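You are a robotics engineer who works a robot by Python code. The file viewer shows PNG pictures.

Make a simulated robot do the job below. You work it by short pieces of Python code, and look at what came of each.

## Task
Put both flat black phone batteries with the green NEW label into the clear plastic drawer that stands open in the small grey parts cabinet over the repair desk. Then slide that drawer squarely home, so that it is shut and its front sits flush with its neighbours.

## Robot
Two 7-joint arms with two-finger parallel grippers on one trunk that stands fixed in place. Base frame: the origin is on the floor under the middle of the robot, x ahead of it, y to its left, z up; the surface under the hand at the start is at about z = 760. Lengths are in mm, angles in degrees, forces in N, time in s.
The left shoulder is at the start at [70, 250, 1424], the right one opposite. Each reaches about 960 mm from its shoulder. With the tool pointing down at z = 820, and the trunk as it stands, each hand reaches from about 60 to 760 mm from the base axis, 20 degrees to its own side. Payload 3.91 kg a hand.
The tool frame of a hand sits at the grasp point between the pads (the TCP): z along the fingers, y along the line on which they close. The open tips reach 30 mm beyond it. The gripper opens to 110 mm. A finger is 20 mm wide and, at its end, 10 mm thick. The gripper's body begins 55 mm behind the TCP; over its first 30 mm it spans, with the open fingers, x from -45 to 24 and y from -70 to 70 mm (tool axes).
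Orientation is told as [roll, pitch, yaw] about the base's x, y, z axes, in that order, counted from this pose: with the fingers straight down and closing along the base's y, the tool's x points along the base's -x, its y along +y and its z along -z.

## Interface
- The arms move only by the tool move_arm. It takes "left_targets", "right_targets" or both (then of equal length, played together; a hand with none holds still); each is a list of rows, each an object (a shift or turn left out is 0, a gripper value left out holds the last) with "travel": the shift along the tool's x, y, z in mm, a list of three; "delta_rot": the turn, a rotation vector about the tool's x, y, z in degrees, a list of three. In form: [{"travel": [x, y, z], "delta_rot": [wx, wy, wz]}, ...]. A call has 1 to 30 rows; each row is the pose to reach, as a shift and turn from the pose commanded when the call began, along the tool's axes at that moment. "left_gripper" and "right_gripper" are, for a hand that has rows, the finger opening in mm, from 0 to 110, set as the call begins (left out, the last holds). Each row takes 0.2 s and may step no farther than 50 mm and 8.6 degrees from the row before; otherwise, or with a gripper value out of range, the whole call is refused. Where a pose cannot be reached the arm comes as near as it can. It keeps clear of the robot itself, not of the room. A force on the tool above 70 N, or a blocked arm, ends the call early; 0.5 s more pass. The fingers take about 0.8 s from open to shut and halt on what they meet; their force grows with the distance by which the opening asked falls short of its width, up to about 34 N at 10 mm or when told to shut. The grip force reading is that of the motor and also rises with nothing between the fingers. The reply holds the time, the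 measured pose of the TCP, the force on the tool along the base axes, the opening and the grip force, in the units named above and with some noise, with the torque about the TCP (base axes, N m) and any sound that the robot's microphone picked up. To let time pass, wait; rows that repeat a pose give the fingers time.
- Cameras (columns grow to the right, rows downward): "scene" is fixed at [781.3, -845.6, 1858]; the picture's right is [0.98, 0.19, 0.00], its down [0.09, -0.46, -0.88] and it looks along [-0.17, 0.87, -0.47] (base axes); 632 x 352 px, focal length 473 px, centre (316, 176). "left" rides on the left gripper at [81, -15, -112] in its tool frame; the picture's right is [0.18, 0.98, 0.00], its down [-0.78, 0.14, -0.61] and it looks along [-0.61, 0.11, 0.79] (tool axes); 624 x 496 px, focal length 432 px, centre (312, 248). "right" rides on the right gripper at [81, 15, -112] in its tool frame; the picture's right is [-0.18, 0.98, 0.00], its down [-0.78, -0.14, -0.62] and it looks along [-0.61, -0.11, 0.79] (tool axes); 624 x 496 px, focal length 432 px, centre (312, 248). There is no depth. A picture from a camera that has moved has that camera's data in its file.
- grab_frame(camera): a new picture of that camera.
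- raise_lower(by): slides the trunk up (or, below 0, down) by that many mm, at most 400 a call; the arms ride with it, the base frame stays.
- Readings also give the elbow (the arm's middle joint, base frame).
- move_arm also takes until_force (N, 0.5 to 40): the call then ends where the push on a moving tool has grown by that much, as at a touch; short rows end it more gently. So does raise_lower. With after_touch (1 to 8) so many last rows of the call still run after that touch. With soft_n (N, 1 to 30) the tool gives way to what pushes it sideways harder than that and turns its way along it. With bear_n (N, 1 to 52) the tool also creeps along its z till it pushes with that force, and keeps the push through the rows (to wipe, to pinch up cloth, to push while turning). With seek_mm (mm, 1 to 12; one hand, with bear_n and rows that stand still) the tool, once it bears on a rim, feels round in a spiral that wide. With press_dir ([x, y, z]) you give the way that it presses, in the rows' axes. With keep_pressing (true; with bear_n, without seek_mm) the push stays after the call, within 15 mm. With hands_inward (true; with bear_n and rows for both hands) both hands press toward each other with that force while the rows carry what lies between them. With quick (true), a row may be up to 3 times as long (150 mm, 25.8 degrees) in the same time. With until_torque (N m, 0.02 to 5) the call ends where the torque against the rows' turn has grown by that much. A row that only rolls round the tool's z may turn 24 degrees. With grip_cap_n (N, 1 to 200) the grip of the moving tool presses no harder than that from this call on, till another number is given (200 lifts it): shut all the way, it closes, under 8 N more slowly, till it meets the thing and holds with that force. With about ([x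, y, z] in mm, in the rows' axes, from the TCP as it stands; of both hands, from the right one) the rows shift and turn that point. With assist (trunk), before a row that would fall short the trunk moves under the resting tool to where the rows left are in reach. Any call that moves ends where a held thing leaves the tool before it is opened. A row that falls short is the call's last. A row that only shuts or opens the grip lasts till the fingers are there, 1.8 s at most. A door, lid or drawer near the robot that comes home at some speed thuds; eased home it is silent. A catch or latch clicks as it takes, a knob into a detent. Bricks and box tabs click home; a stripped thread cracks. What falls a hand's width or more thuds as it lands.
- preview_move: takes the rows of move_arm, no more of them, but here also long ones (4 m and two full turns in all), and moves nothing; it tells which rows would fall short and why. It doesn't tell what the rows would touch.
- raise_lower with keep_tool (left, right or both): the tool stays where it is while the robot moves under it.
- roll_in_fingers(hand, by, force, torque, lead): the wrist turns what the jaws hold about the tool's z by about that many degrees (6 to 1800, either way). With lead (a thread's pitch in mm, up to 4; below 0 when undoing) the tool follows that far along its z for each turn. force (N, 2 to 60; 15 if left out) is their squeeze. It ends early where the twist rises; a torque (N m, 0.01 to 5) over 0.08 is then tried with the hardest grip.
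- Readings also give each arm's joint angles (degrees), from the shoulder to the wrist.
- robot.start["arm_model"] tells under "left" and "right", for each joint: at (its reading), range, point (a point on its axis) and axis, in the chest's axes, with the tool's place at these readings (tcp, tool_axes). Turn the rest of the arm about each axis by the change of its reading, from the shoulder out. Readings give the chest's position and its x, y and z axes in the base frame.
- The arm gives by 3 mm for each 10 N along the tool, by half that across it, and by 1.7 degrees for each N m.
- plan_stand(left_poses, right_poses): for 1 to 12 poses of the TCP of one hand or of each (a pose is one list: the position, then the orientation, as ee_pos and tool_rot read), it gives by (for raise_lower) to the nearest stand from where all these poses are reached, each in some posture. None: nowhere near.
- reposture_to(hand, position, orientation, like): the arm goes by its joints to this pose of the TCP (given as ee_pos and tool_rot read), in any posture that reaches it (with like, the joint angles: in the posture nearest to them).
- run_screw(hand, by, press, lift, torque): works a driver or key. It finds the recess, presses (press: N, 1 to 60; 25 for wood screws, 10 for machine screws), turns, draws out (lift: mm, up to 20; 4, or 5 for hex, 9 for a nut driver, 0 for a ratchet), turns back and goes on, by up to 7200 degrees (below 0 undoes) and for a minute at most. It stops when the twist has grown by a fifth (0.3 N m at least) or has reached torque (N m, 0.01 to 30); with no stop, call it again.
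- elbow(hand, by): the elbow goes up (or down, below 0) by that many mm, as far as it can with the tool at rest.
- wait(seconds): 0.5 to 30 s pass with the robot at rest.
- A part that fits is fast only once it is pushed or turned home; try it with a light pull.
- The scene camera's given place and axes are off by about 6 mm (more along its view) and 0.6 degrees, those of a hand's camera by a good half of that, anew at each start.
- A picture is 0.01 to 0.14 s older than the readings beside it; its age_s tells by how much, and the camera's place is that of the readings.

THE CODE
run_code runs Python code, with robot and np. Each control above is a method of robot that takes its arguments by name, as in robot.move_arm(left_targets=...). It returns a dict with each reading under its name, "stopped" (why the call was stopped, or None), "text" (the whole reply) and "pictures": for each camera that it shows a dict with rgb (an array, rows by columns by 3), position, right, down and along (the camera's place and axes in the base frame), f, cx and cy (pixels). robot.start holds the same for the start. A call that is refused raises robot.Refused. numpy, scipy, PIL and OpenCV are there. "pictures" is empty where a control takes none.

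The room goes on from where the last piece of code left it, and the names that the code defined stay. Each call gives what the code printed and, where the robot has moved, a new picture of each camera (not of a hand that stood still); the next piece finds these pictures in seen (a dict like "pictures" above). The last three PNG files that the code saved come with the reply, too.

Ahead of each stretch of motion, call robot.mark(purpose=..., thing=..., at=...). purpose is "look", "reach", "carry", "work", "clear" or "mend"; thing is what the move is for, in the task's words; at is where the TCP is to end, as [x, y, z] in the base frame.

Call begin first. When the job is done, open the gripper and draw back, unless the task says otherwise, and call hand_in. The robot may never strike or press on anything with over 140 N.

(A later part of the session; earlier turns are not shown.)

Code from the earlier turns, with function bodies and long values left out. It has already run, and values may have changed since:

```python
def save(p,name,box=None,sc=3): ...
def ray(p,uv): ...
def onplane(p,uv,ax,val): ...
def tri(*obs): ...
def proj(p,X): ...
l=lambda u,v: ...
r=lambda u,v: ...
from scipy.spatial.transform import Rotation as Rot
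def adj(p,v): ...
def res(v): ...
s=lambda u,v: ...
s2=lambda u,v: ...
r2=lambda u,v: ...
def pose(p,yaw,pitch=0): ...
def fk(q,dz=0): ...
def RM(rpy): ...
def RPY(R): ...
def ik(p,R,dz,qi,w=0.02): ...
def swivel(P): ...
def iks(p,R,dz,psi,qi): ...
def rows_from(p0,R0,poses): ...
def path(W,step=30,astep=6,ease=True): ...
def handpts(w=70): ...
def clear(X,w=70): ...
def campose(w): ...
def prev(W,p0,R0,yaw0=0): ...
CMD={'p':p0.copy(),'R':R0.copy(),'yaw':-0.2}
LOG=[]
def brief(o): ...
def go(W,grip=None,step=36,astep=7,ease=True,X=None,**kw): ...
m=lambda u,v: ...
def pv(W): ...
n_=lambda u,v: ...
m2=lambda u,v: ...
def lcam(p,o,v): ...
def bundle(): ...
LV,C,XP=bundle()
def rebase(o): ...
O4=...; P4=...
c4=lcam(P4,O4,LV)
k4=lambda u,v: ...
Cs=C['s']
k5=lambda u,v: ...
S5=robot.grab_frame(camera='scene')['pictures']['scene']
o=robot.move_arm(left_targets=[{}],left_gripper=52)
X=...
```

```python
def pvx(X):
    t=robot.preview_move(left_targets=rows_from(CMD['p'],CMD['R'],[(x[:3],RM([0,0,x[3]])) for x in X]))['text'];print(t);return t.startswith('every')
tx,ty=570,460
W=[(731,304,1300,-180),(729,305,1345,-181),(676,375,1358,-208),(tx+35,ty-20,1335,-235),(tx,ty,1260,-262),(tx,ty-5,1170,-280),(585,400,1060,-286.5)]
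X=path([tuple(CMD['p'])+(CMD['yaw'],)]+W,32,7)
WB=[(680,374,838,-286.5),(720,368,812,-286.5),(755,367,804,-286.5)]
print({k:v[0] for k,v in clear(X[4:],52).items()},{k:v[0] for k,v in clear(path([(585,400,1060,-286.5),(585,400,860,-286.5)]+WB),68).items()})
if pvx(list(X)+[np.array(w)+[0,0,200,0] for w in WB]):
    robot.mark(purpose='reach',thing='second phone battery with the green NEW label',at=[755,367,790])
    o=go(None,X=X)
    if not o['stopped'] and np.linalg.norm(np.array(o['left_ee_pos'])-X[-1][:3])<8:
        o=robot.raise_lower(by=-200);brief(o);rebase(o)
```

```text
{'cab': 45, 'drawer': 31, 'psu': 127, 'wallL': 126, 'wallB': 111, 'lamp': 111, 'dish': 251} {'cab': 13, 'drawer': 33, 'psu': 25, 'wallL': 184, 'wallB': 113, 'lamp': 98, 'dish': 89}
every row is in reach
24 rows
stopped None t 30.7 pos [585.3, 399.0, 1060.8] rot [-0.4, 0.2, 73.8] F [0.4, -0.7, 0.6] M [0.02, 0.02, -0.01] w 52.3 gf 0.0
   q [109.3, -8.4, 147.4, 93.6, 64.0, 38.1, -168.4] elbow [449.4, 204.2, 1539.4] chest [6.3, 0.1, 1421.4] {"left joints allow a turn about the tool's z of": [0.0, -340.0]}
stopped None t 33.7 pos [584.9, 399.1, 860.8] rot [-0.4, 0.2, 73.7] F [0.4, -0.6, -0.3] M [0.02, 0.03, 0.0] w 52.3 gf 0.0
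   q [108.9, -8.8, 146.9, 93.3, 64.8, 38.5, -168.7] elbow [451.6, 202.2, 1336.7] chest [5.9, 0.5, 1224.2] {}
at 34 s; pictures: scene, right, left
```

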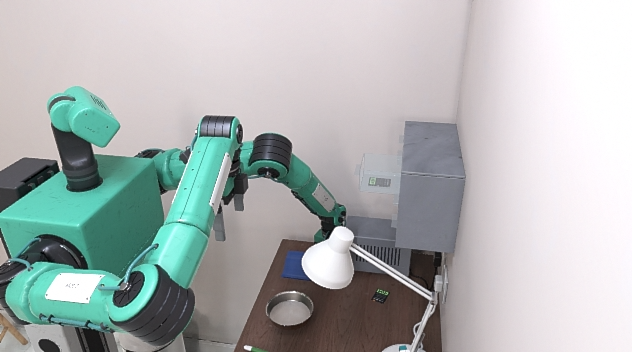

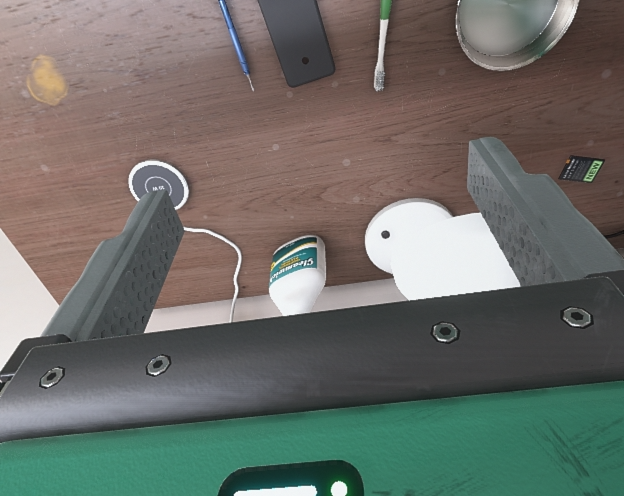

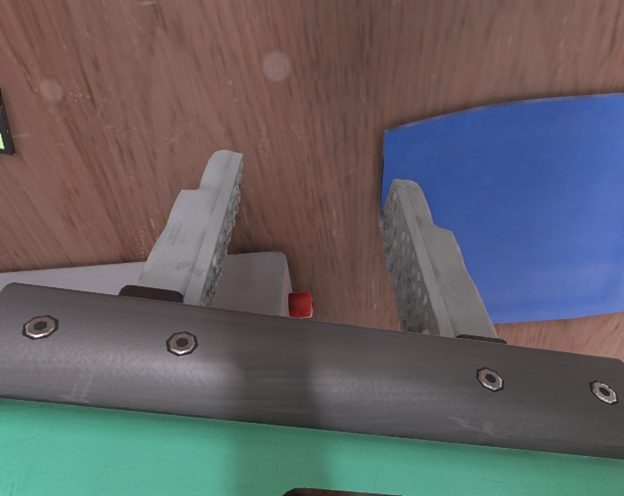

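```python
X=path([tuple(CMD['p'])+(CMD['yaw'],)]+WB,24,7)
print({k:v[0] for k,v in clear(X,68).items()})
if pvx(X):
    o=go(None,X=X,grip=68);O6=o
    P6=robot.grab_frame(camera='left')['pictures']['left'];save(P6,'l.png',(150,40,470,280),4)
    S6=robot.grab_frame(camera='scene')['pictures']['scene'];save(S6,'s.png',(260,140,480,330),6)
```

```text
{'cab': 13, 'drawer': 120, 'psu': 25, 'wallL': 188, 'wallB': 113, 'lamp': 98, 'dish': 89}
every row is in reach
10 rows
stopped None t 36.7 pos [757.4, 366.2, 803.3] rot [0.1, -0.1, 73.3] F [-1.4, 0.1, 0.3] M [-0.01, 0.02, -0.01] w 68.3 gf 0.0
   q [84.2, -8.2, 125.8, 44.4, 66.1, 60.6, -138.5] elbow [463.4, 208.4, 1172.1] chest [5.0, -0.3, 1223.4] {"left joints allow a turn about the tool's z of": [40.0, -310.0]}
at 37 s; pictures: scene, left, l.png, s.png
```

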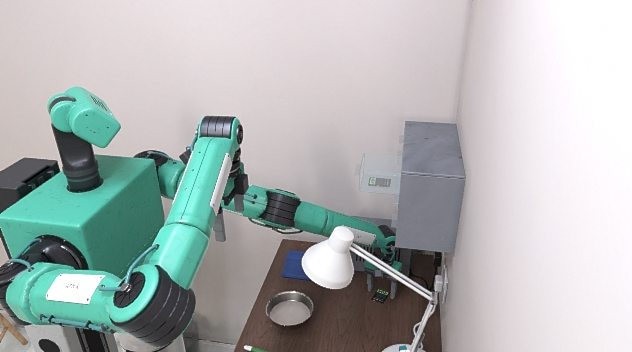

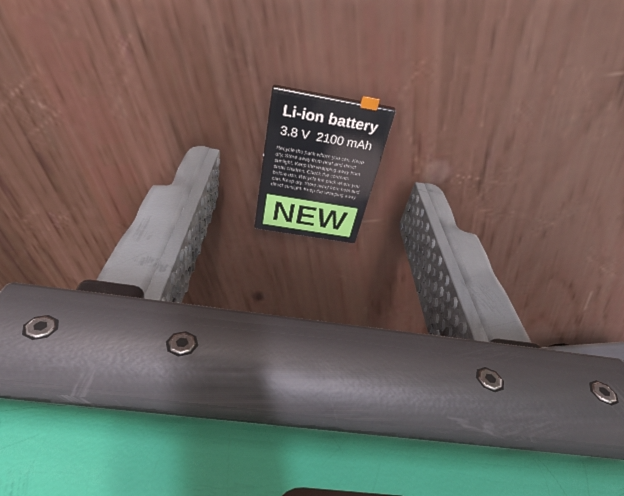

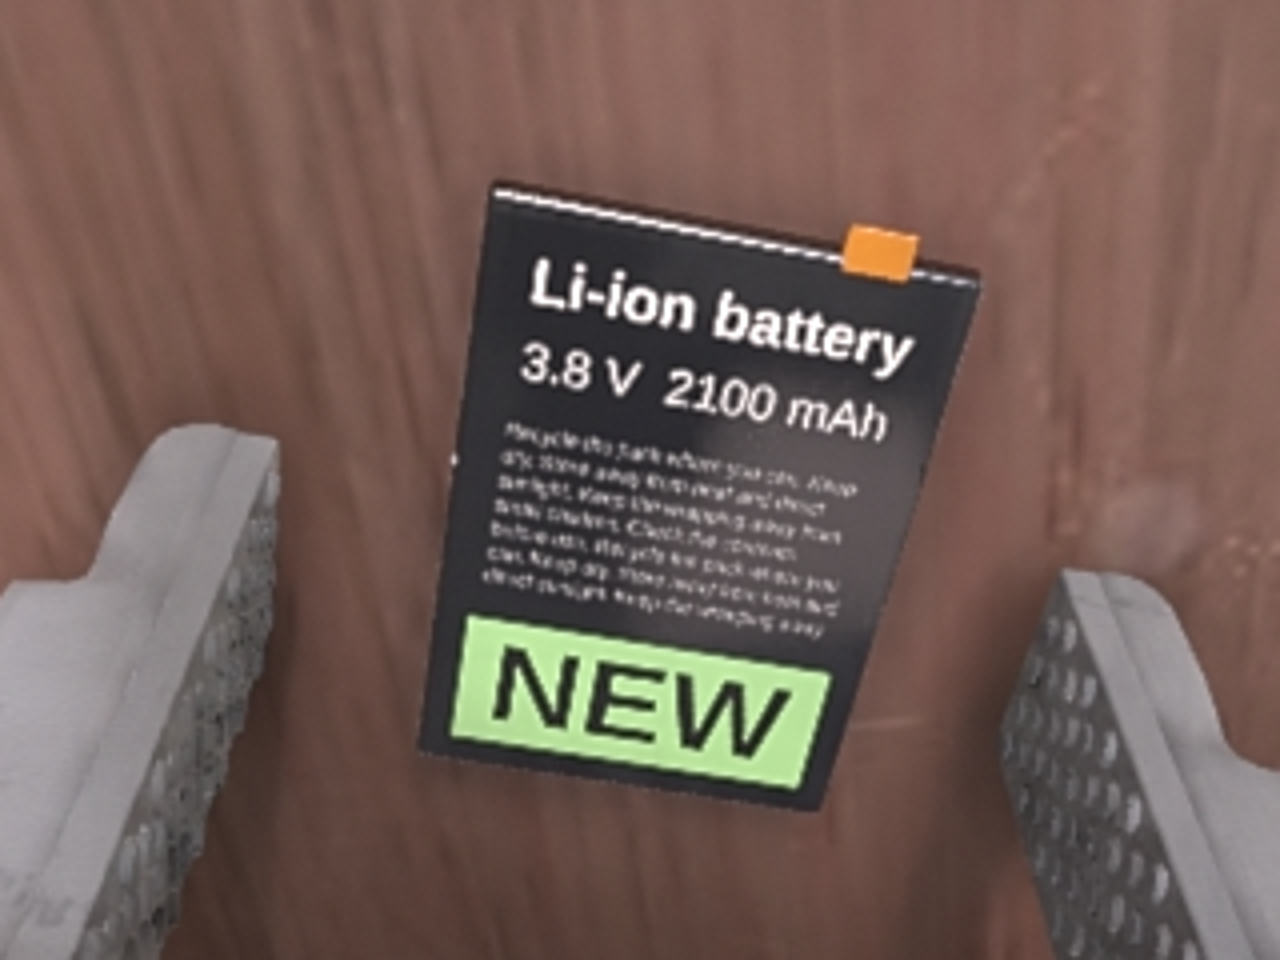

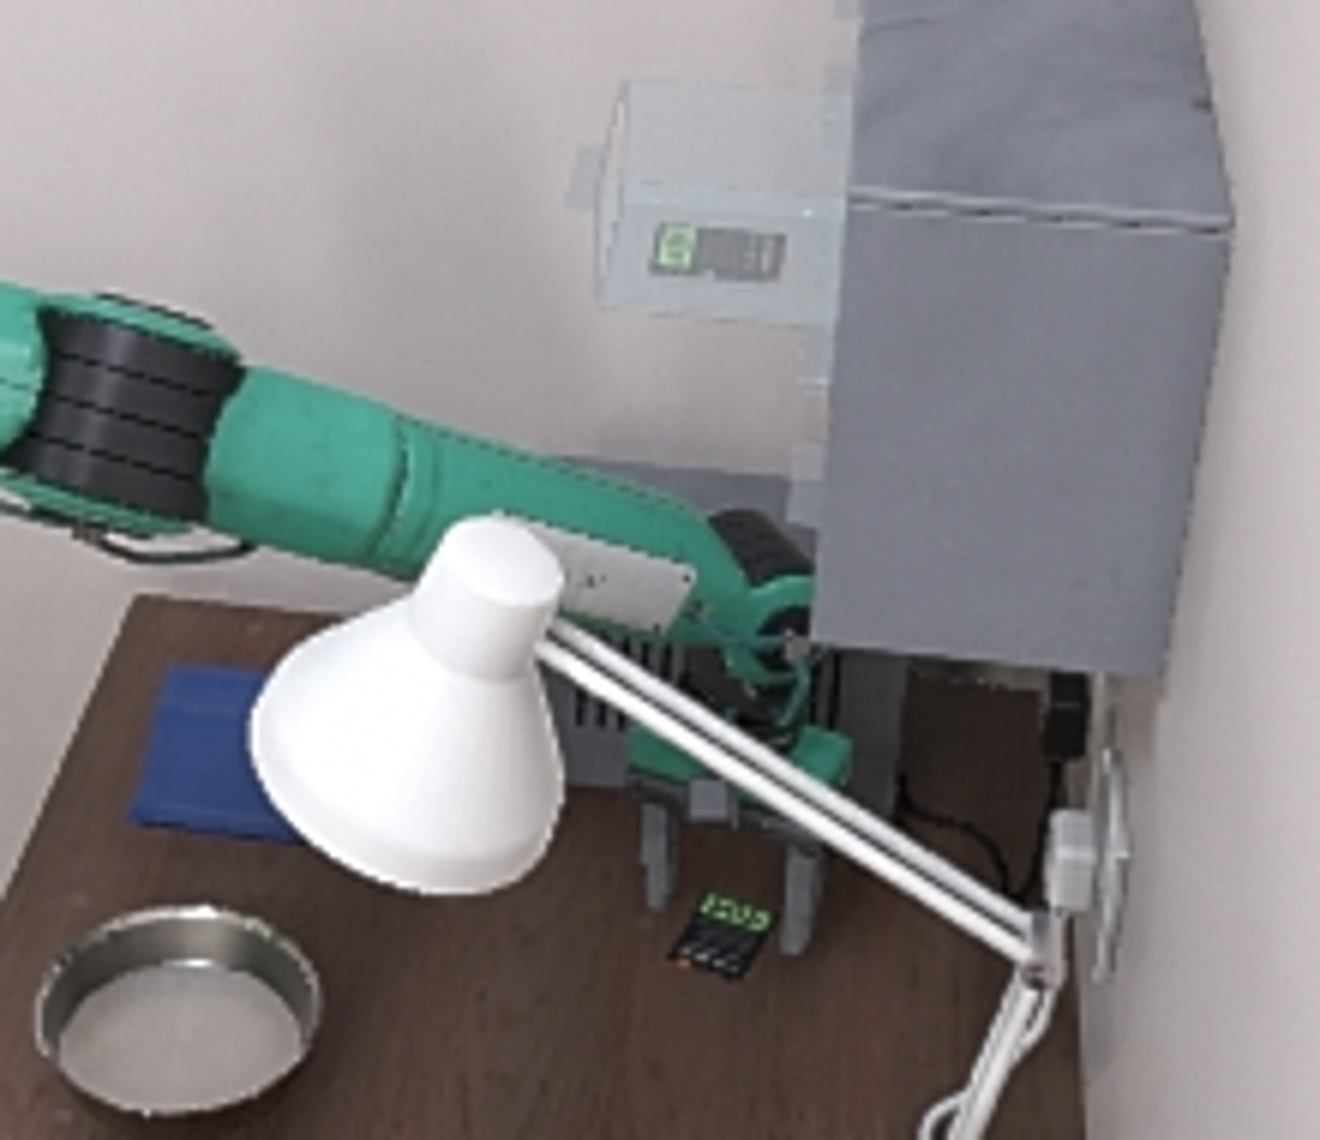

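```python
c6=lcam(P6,O6,LV)
c=np.array([onplane(c6,(150+u/4,40+v/4),2,764) for u,v in((491,193),(982,287),(822,812),(418,752))]);ctr=c.mean(0);d=c[2]+c[3]-c[0]-c[1]
yaw=np.degrees(np.arctan2(d[1],d[0]))-360;print(c,ctr,yaw)
assert np.linalg.norm(ctr[:2]-[756,366.5])<5 and abs(yaw+286.5)<3
rebase(O6);a=CMD['p']
X=np.array([((a[0]+ctr[0])/2,(a[1]+ctr[1])/2,799.5,yaw),(ctr[0],ctr[1],796,yaw)]+[(ctr[0],ctr[1],z,yaw) for z in np.arange(794,783.5,-1.3)])
o=go(None,X=X,until_force=2.5)
if o['stopped'] and o['left_ee_pos'][2]<792.5:
    o=robot.move_arm(left_targets=[{}],left_gripper=0,grip_cap_n=15);brief(o);rebase(o)
```

```text
[[766.4 332.3 764. ]
 [725.6 344.9 764. ]
 [742.2 400.2 764. ]
 [783.4 387.8 764. ]] [754.4 366.3 764. ] -286.90090492224596
11 rows
stopped stopped in row 9 (left hand): the force on the tool changed by as much as was asked; the commanded pose now lies on the row's line, as far along as the tool got t 38.9 pos [753.6, 366.9, 791.0] rot [0.0, -0.1, 73.3] F [-0.3, -0.3, 1.4] M [-0.02, -0.02, -0.03] w 68.1 gf 0.0
   q [82.8, -7.8, 126.0, 43.7, 66.4, 59.6, -138.5] elbow [463.3, 212.2, 1163.8] chest [4.7, -0.3, 1223.3] {"left joints allow a turn about the tool's z of": [40.0, -310.0], 'stopped in row 9 (left hand)': "the force on the tool changed by as much as was asked; the commanded pose now lies on the row's line, as far along as the tool got"}
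stopped None t 40.6 pos [753.6, 366.8, 791.1] rot [0.2, 0.1, 73.2] F [-1.5, 0.8, 0.9] M [0.01, 0.04, -0.01] w 43.2 gf 12.8
   q [82.8, -7.8, 126.0, 43.6, 66.4, 59.8, -138.5] elbow [462.9, 213.9, 1161.6] chest [4.9, -0.4, 1223.4] {'left_mean force': [-0.12, 0.06, 1.1], 'right_mean force': [0.21, -0.05, -0.03], "left joints allow a turn about the tool's z of": [40.0, -310.0]}
at 41 s; pictures: scene, left
```

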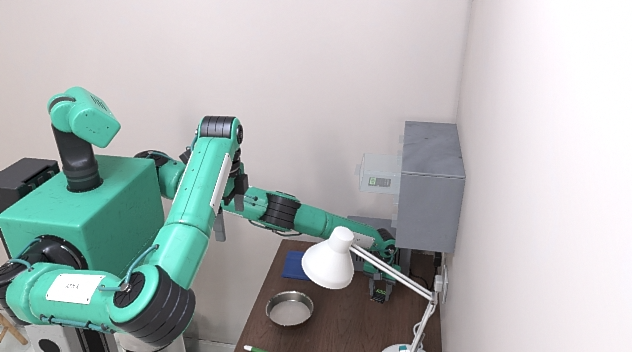

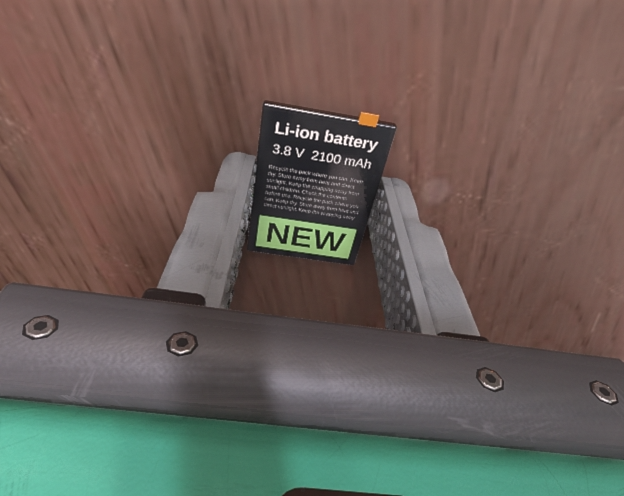

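```python
TAIL=[(732,304,1260,-180),(725,304,1335,-180),(642,304,1330,-180),(640,304,1278,-180),(768,304,1278,-180)]
def upB(tx,ty): return [(748,367,805,-286.8),(715,372,822,-286),(668,385,900,-282),(tx+35,ty-35,1030,-273),(tx,ty,1160,-262),(tx,ty,1265,-248),(tx+35,ty-28,1338,-228),((tx+732)/2+25,(ty+302)/2-10,1348,-203),(732,305,1340,-180)]
for tx,ty in ((570,440),(570,465),(580,485)):
    X=path([tuple(CMD['p'])+(CMD['yaw'],)]+upB(tx,ty),34,7)
    print(tx,ty,len(X),{k:v[0] for k,v in clear(X,43).items()});pv(X);pv(list(X[1:11:2])+list(X[10:])+TAIL)
print(X[:5])
```

```text
570 440 28 {'cab': 14, 'drawer': 11, 'psu': 30, 'wallL': 140, 'wallB': 95, 'lamp': 94, 'dish': 115}
every row is in reach
left hand would fall short: row 26, 27 (row 26: the arm would meet the robot's body; short by 68.0 mm and 0.0 degrees; another posture of the arm reaches the last pose; with assist the robot looks for a place from which the rows are in reach)
570 465 28 {'cab': 14, 'drawer': 18, 'psu': 31, 'wallL': 114, 'wallB': 95, 'lamp': 94, 'dish': 115}
every row is in reach
left hand would fall short: row 26, 27 (row 26: the arm would meet the robot's body; short by 69.0 mm and 0.0 degrees; another posture of the arm reaches the last pose; with assist the robot looks for a place from which the rows are in reach)
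580 485 28 {'cab': 14, 'drawer': 18, 'psu': 31, 'wallL': 94, 'wallB': 95, 'lamp': 94, 'dish': 115}
every row is in reach
left hand would fall short: row 26, 27 (row 26: the arm would meet the robot's body; short by 68.0 mm and 0.0 degrees; another posture of the arm reaches the last pose; with assist the robot looks for a place from which the rows are in reach)
[[ 750.   366.9  801.8 -286.8]
 [ 732.   369.   814.  -286.5]
 [ 704.9  374.1  832.4 -285.5]
 [ 687.   378.1  860.8 -284.1]
 [ 672.4  383.   890.8 -282.5]]
at 41 s; pictures: scene
```

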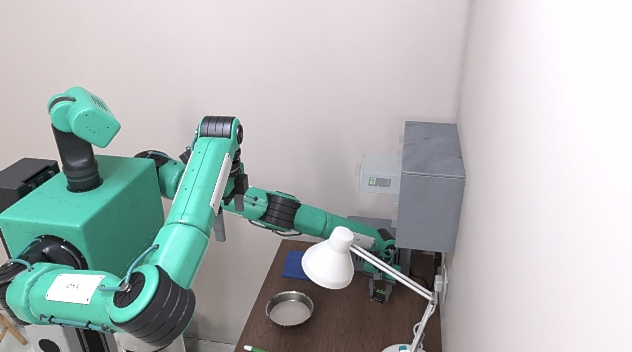

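```python
def pvR(poses):
    t=robot.preview_move(left_targets=rows_from(CMD['p'],CMD['R'],poses))['text'];return t[:150]
U=upB(565,465);U[2]=(660,385,900,-282);U[3]=(585,435,1030,-273)
for rise in (0,100,200):
    for roll in (0,-10,-18):
        ps=[(np.array(w[:3])-[0,0,min(rise,max(0,w[2]-900))],RM([0,0,w[3]])) for w in U]
        T=[(732,304,1260,0),(730,304,1325,0),(700,304,1335,.4),(670,304,1335,.8),(645,304,1315,1),(642,304,1278,1),(700,304,1278,1),(768,304,1278,1)]
        ps+=[(np.array(w[:3])-[0,0,rise],RM([roll*w[3],0,180])) for w in T]
        print(rise,roll,pvR(ps))
X=path([tuple(CMD['p'])+(CMD['yaw'],)]+U,34,7);print(len(X),{k:v[0] for k,v in clear(X,43).items()});pvx(X)
```

```text
0 0 left hand would fall short: row 12, 15 (row 12: the arm would meet the robot's body; short by 10.0 mm and 0.0 degrees; another posture of the arm reac
0 -10 left hand would fall short: row 12, 13, 14, 15, 16, 17 (row 12: the arm would meet the robot's body; short by 9.0 mm and 1.0 degrees; another posture 
0 -18 left hand would fall short: row 12, 13, 14, 15, 16 (row 12: the arm would meet the robot's body; short by 18.0 mm and 4.0 degrees; another posture of 
100 0 left hand would fall short: row 12, 13, 14, 15, 16 (row 12: the arm would meet the robot's body; short by 17.0 mm and 0.0 degrees; another posture of 
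100 -10 left hand would fall short: row 12, 13, 14, 15, 16 (row 12: the arm would meet the other arm; short by 28.0 mm and 4.0 degrees; another posture of the
100 -18 left hand would fall short: row 12, 13, 14, 15, 16 (row 12: the arm would meet the other arm; short by 29.0 mm and 7.0 degrees; another posture of the
200 0 left hand would fall short: row 12, 13, 14, 15, 16 (row 12: joint 2, 6 at its end (1 is at the shoulder); short by 17.0 mm and 0.0 degrees; another po
200 -10 left hand would fall short: row 12, 13, 14, 15, 16 (row 12: joint 2, 6 at its end (1 is at the shoulder); short by 17.0 mm and 2.0 degrees; another po
200 -18 left hand would fall short: row 12, 13, 14, 15, 16, 17 (row 12: joint 2, 6 at its end (1 is at the shoulder); short by 19.0 mm and 4.0 degrees; anothe
28 {'cab': 14, 'drawer': 18, 'psu': 31, 'wallL': 114, 'wallB': 95, 'lamp': 93, 'dish': 112}
every row is in reach
at 41 s; pictures: scene
```

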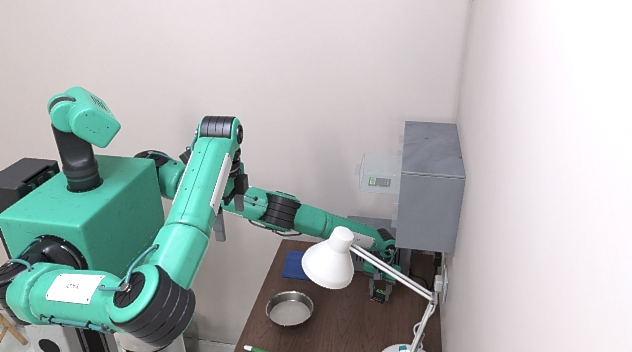

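```python
robot.mark(purpose='carry',thing='second phone battery into the open clear drawer',at=[732,304,1260])
o=go(None,X=X);O7=o
P7=robot.grab_frame(camera='left')['pictures']['left'];save(P7,'l.png',(100,0,540,340),3.5)
S7=robot.grab_frame(camera='scene')['pictures']['scene'];save(S7,'s.png',(330,50,480,210),7)
```

```text
28 rows
stopped None t 46.8 pos [728.8, 303.8, 1339.5] rot [-0.1, 0.0, 179.9] F [-0.6, -0.4, -0.2] M [-0.02, 0.0, 0.01] w 43.2 gf 12.6
   q [123.0, -16.4, 110.9, 46.0, 60.1, 104.2, -27.5] elbow [399.5, 154.3, 1429.4] chest [4.3, 1.0, 1225.6] {"left joints allow a turn about the tool's z of": [150.0, -200.0]}
at 47 s; pictures: scene, left, l.png, s.png
```

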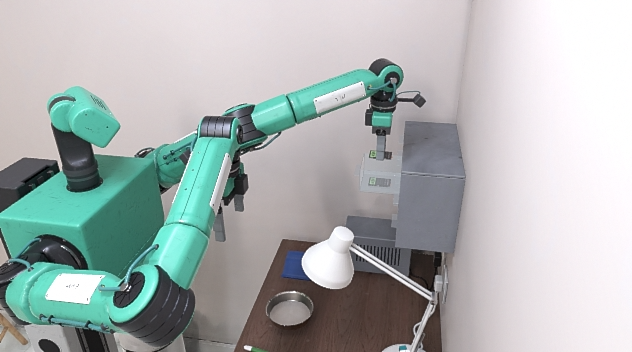

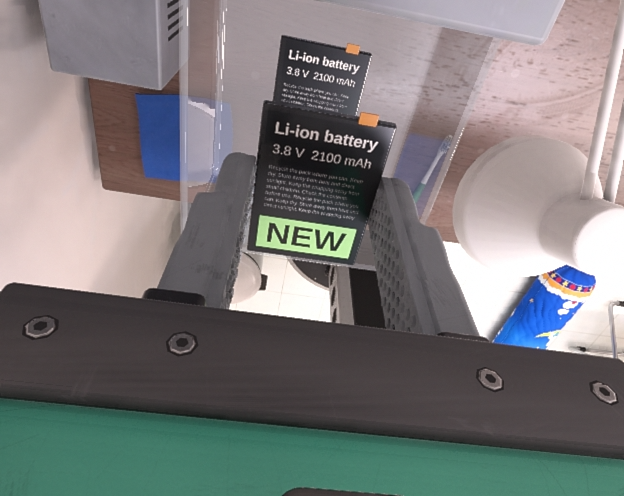

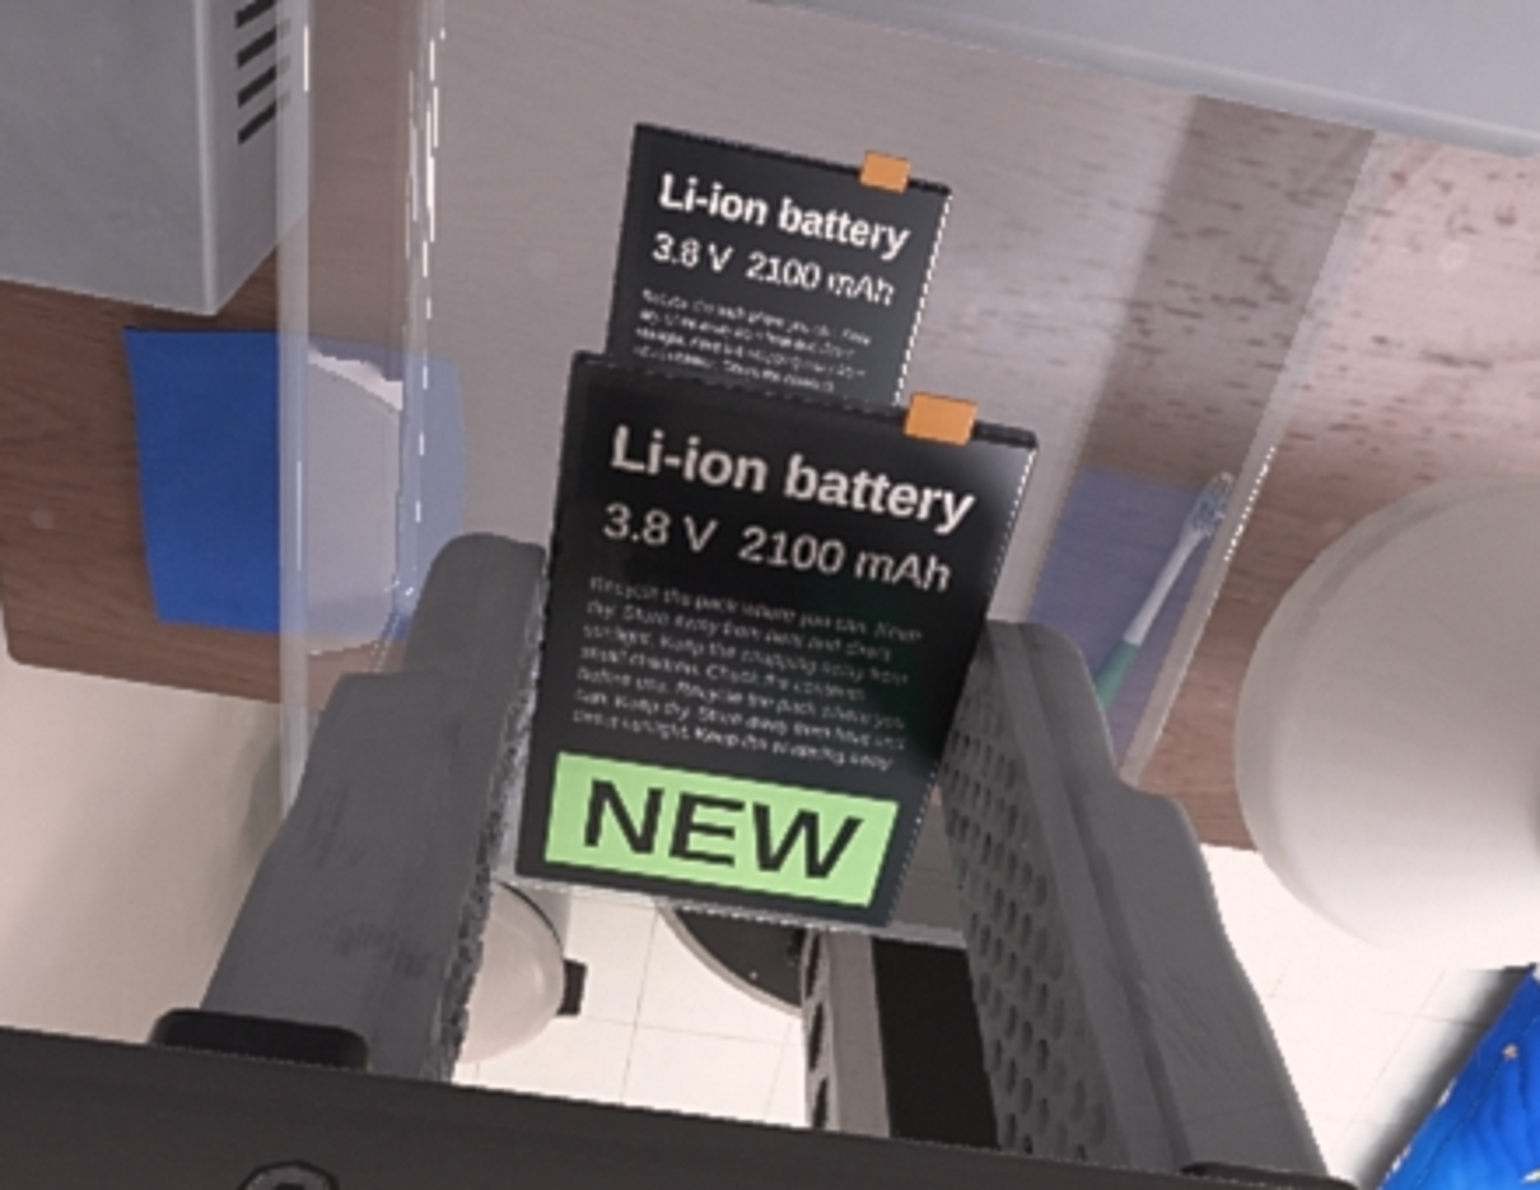

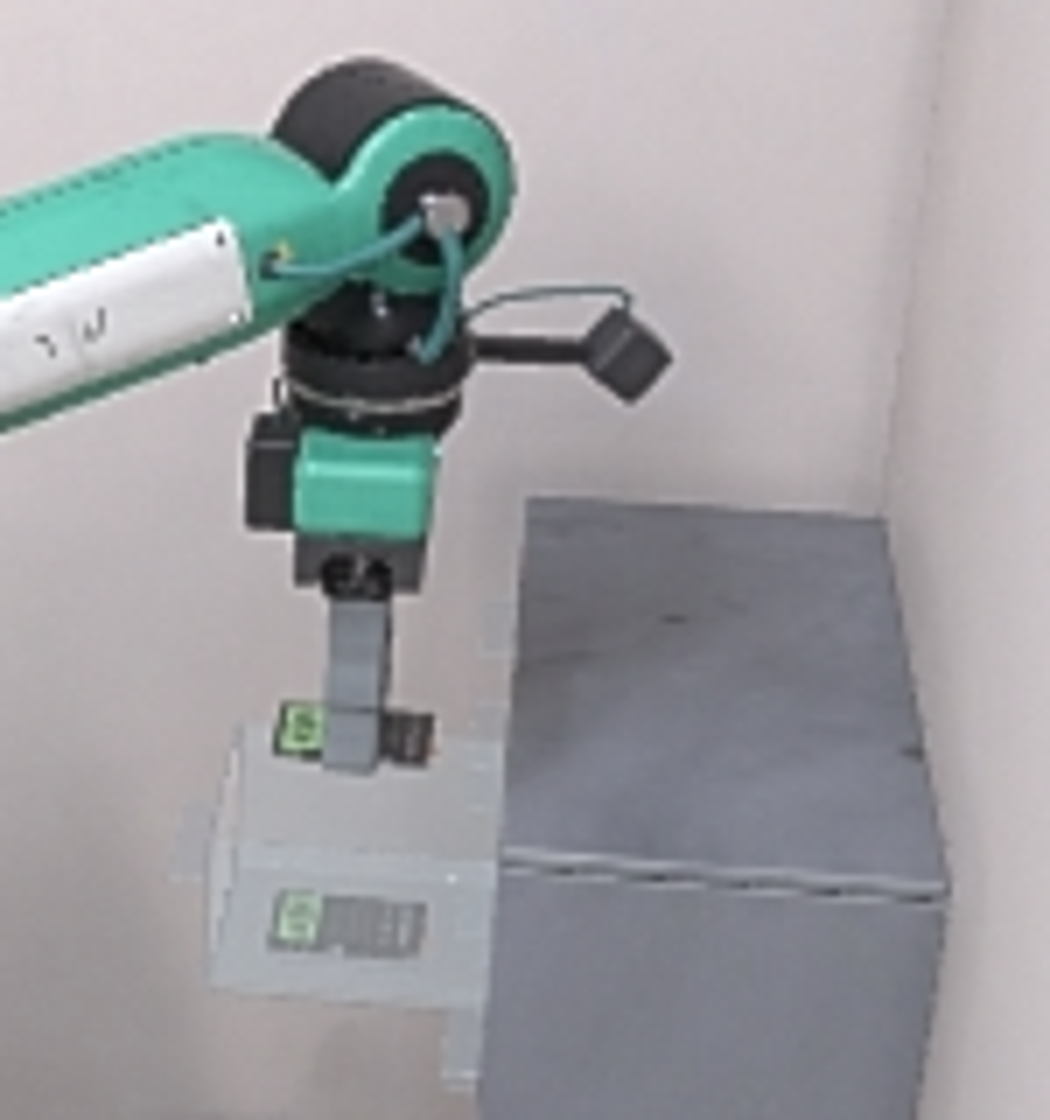

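```python
c7=lcam(P7,O7,LV);k7=lambda u,v:(c7,(100+u/3.5,v/3.5))
print('rims',[onplane(*k7(*q),2,1288) for q in((278,10),(280,780),(1402,140),(1138,785),(930,943))],'first',[onplane(*k7(*q),2,1229) for q in((635,130),(952,194))])
rebase(O7)
X=path([tuple(CMD['p'])+(CMD['yaw'],),(730,303.8,1310,-180),(730,303.8,1267,-180)],20,7)
if pvx(X):
    o=go(None,X=X)
    X=np.array([(730,303.8,z,-180) for z in np.arange(1265.7,1254,-1.2)])
    o=go(None,X=X,until_force=1.8)
    S5=robot.grab_frame(camera='scene')['pictures']['scene'];save(S5,'s.png',(330,80,480,210),8)
```

```text
rims [array([ 778.6,  356.3, 1288. ]), array([ 691.8,  356.7, 1288. ]), array([ 786.7,  250.5, 1288. ]), array([ 710.7,  250.2, 1288. ]), array([ 680.6,  269.3, 1288. ])] first [array([ 761.7,  324.7, 1229. ]), array([ 761.5,  281.7, 1229. ])]
every row is in reach
6 rows
stopped None t 49.0 pos [730.9, 304.1, 1266.5] rot [-0.1, 0.0, 179.9] F [-0.9, 0.6, -0.4] M [-0.04, 0.01, -0.01] w 43.2 gf 13.0
   q [120.7, -20.4, 114.4, 56.6, 59.5, 95.6, -31.5] elbow [400.9, 124.2, 1411.6] chest [4.3, 0.9, 1225.1] {"left joints allow a turn about the tool's z of": [150.0, 0.0]}
10 rows
stopped stopped in row 7 (left hand): the force on the tool changed by as much as was asked; the commanded pose now lies on the row's line, as far along as the tool got t 50.9 pos [729.9, 303.7, 1259.8] rot [-0.1, 0.0, 179.8] F [-0.2, -0.4, -1.0] M [-0.01, 0.02, 0.02] w 43.2 gf 12.7
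   q [121.5, -20.2, 117.2, 57.2, 57.5, 93.9, -31.1] elbow [402.7, 129.1, 1418.2] chest [5.9, 0.0, 1223.8] {"left joints allow a turn about the tool's z of": [150.0, 0.0], 'stopped in row 7 (left hand)': "the force on the tool changed by as much as was asked; the commanded pose now lies on the row's line, as far along as the tool got"}
at 51 s; pictures: scene, left, s.png
```

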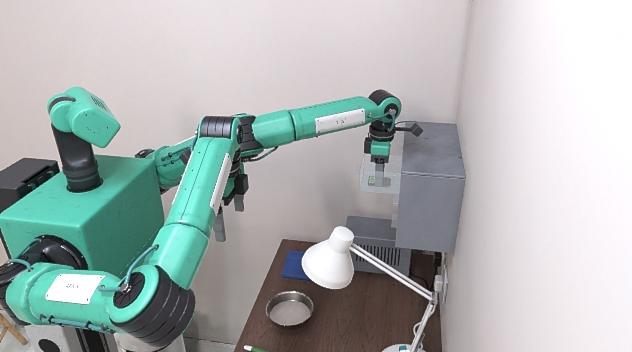

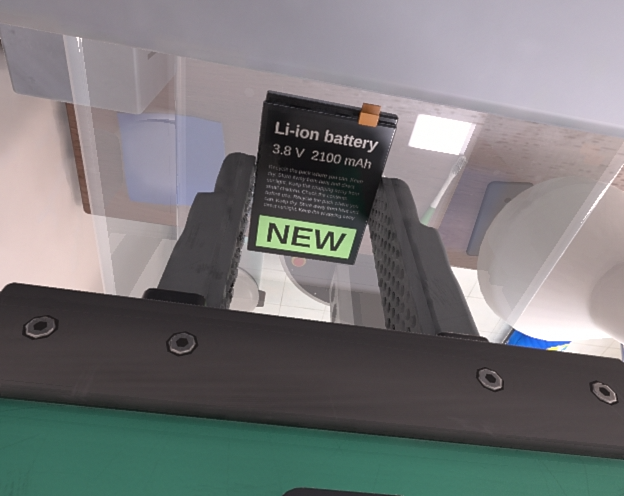

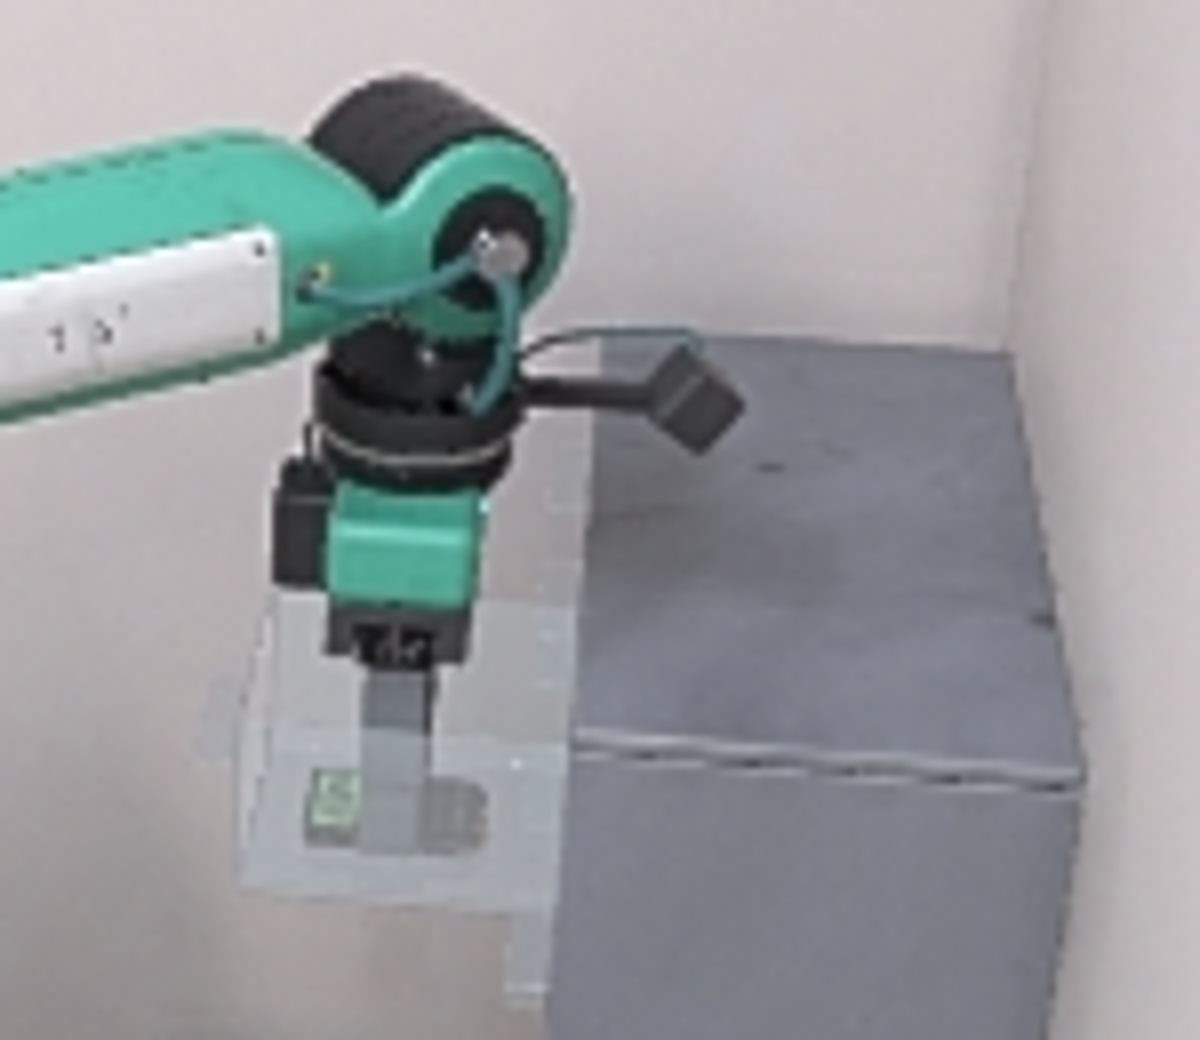

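```python
robot.mark(purpose='clear',thing='second phone battery in the drawer',at=[730,304,1335])
o=robot.move_arm(left_targets=[{}],left_gripper=51);brief(o);rebase(o)
mm=lambda u,v:(C['l1'],(150+u/5,110+v/5))
h=[onplane(*mm(*q),0,680.6) for q in((688,590),(415,735))];print('handle root',h)
print('handle edge',[onplane(*mm(*q),2,z) for z in(h[0][2],h[0][2]-4) for q in((645,540),(366,683))])
print('scene',onplane(*k5(170,880),1,270),onplane(*k5(185,803),1,338))
print('neighbour root',[onplane(*mm(*q),0,788) for q in((1182,858),(1478,722))],[onplane(*mm(*q),0,773) for q in((1148,812),(1450,675))])
def path5(W,step=20,astep=5):
    return path(W,step,astep)
def RP(pitch): return Rot.from_euler('y',pitch,degrees=True).as_matrix()@RM([0,0,180])
print(RP(10)[:,2])
for pit in (0,5,10,15):
    a=CMD['p']
    X=path([(a[0],a[1],a[2],0),(730,304,1300,0),(722,304,1332,pit*.25),(685,304,1340,pit*.75),(650,304,1325,pit),(643+pit*.3,304,1278,pit)],18,5)
    ps=[(x[:3],RP(x[3])) for x in X]+[((700,304,1278),RP(pit)),((768,304,1278),RP(pit))]
    print(pit,len(X),pvR(ps))
```

```text
stopped None t 51.5 pos [729.5, 304.1, 1259.9] rot [-0.1, -0.1, 179.8] F [-0.1, 0.3, -0.2] M [-0.02, -0.03, 0.03] w 51.3 gf 0.0
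   q [121.5, -20.2, 117.2, 57.2, 57.4, 94.0, -31.1] elbow [402.7, 129.1, 1418.2] chest [5.8, 0.0, 1223.8] {'left_mean force': [-0.08, -0.15, 0.25], 'right_mean force': [0.08, -0.11, 0.32], "left joints allow a turn about the tool's z of": [150.0, 0.0]}
handle root [array([ 680.6,  335.8, 1257.5]), array([ 680.6,  269.9, 1259. ])]
handle edge [array([ 666.8,  335.3, 1257.5]), array([ 665.9,  268.9, 1257.5]), array([ 668.8,  333.5, 1253.5]), array([ 667.9,  266.4, 1253.5])]
scene [ 662.7  270.  1259.9] [ 660.3  338.  1258.8]
neighbour root [array([ 788.,  388., 1263.]), array([ 788. ,  453.4, 1260.6])] [array([ 773. ,  387.6, 1262.9]), array([ 773. ,  453.1, 1261.8])]
[-0.2  0.  -1. ]
0 14 left hand would fall short: row 12, 13, 14 (row 12: the arm would meet the robot's body; short by 14.0 mm and 0.0 degrees; another posture of the arm 
5 14 every row is in reach
10 14 every row is in reach
15 14 left hand would fall short: row 16 (row 16: joint 3, 6 at its end (1 is at the shoulder); short by 18.0 mm and 0.0 degrees; the last pose is in reach
at 51 s; pictures: scene, left
```

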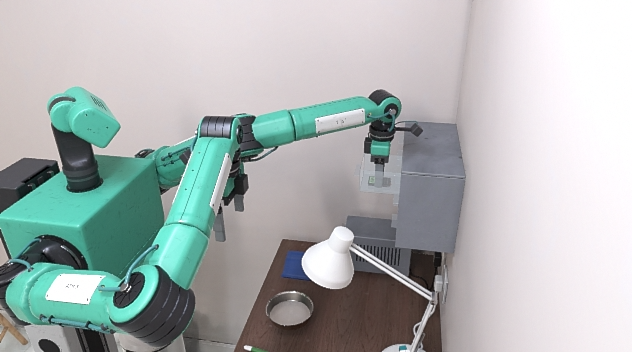

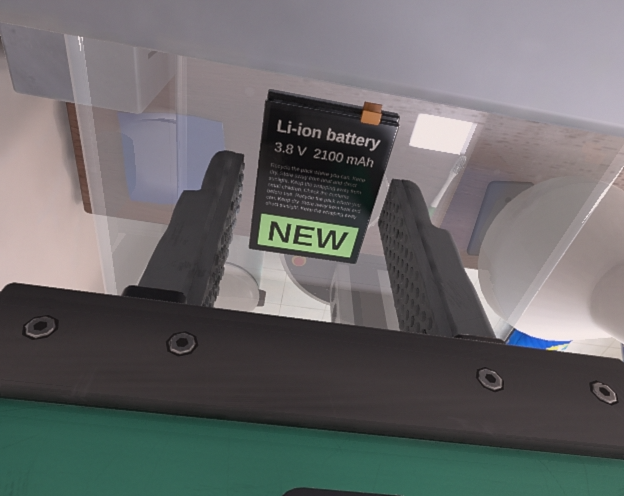

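```python
def goR(ps,grip=None,**kw):
    rows=rows_from(CMD['p'],CMD['R'],ps)
    t=robot.preview_move(left_targets=rows)['text'];print(t)
    if not t.startswith('every'): return None
    if grip is not None: kw['left_gripper']=grip
    o=robot.move_arm(left_targets=rows,**kw);LOG.append(o);brief(o);rebase(o);return o
pit=6;a=CMD['p']
X=path([(a[0],a[1],a[2],0),(729.5,304,1300,0),(720,304,1332,pit*.25),(685,304,1340,pit*.75),(651,303.5,1325,pit),(644,303.5,1274,pit)],18,5)
print(X)
robot.mark(purpose='reach',thing='handle of the open clear drawer',at=[644,303.5,1274])
O8=goR([(x[:3],RP(x[3])) for x in X])
if O8:
    P8=robot.grab_frame(camera='left')['pictures']['left'];save(P8,'l.png',(60,0,580,340),3)
    S8=robot.grab_frame(camera='scene')['pictures']['scene'];save(S8,'s.png',(315,80,480,210),8)
```

```text
[[ 729.5  304.1 1265.5    0. ]
 [ 729.5  304.  1276.6    0. ]
 [ 729.5  304.  1293.3    0. ]
 [ 728.5  304.  1310.     0.2]
 [ 723.9  304.  1326.     0.9]
 [ 711.4  304.  1335.9    2.4]
 [ 695.1  304.  1339.3    3.8]
 [ 678.5  304.  1339.3    4.9]
 [ 662.6  303.7 1334.1    5.6]
 [ 650.4  303.5 1323.5    6. ]
 [ 646.3  303.5 1307.3    6. ]
 [ 644.5  303.5 1290.7    6. ]
 [ 644.1  303.5 1279.6    6. ]
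 [ 644.   303.5 1274.     6. ]]
every row is in reach
stopped None t 55.5 pos [644.4, 303.5, 1274.0] rot [0.3, -5.7, -179.5] F [-0.1, -0.2, 0.2] M [0.01, -0.01, -0.02] w 51.3 gf 0.1
   q [141.5, -15.8, 146.5, 74.3, 29.9, 84.6, -25.6] elbow [320.6, 148.8, 1514.6] chest [5.5, 0.0, 1223.4] {"left joints allow a turn about the tool's z of": [140.0, 0.0]}
at 56 s; pictures: scene, left, l.png, s.png
```

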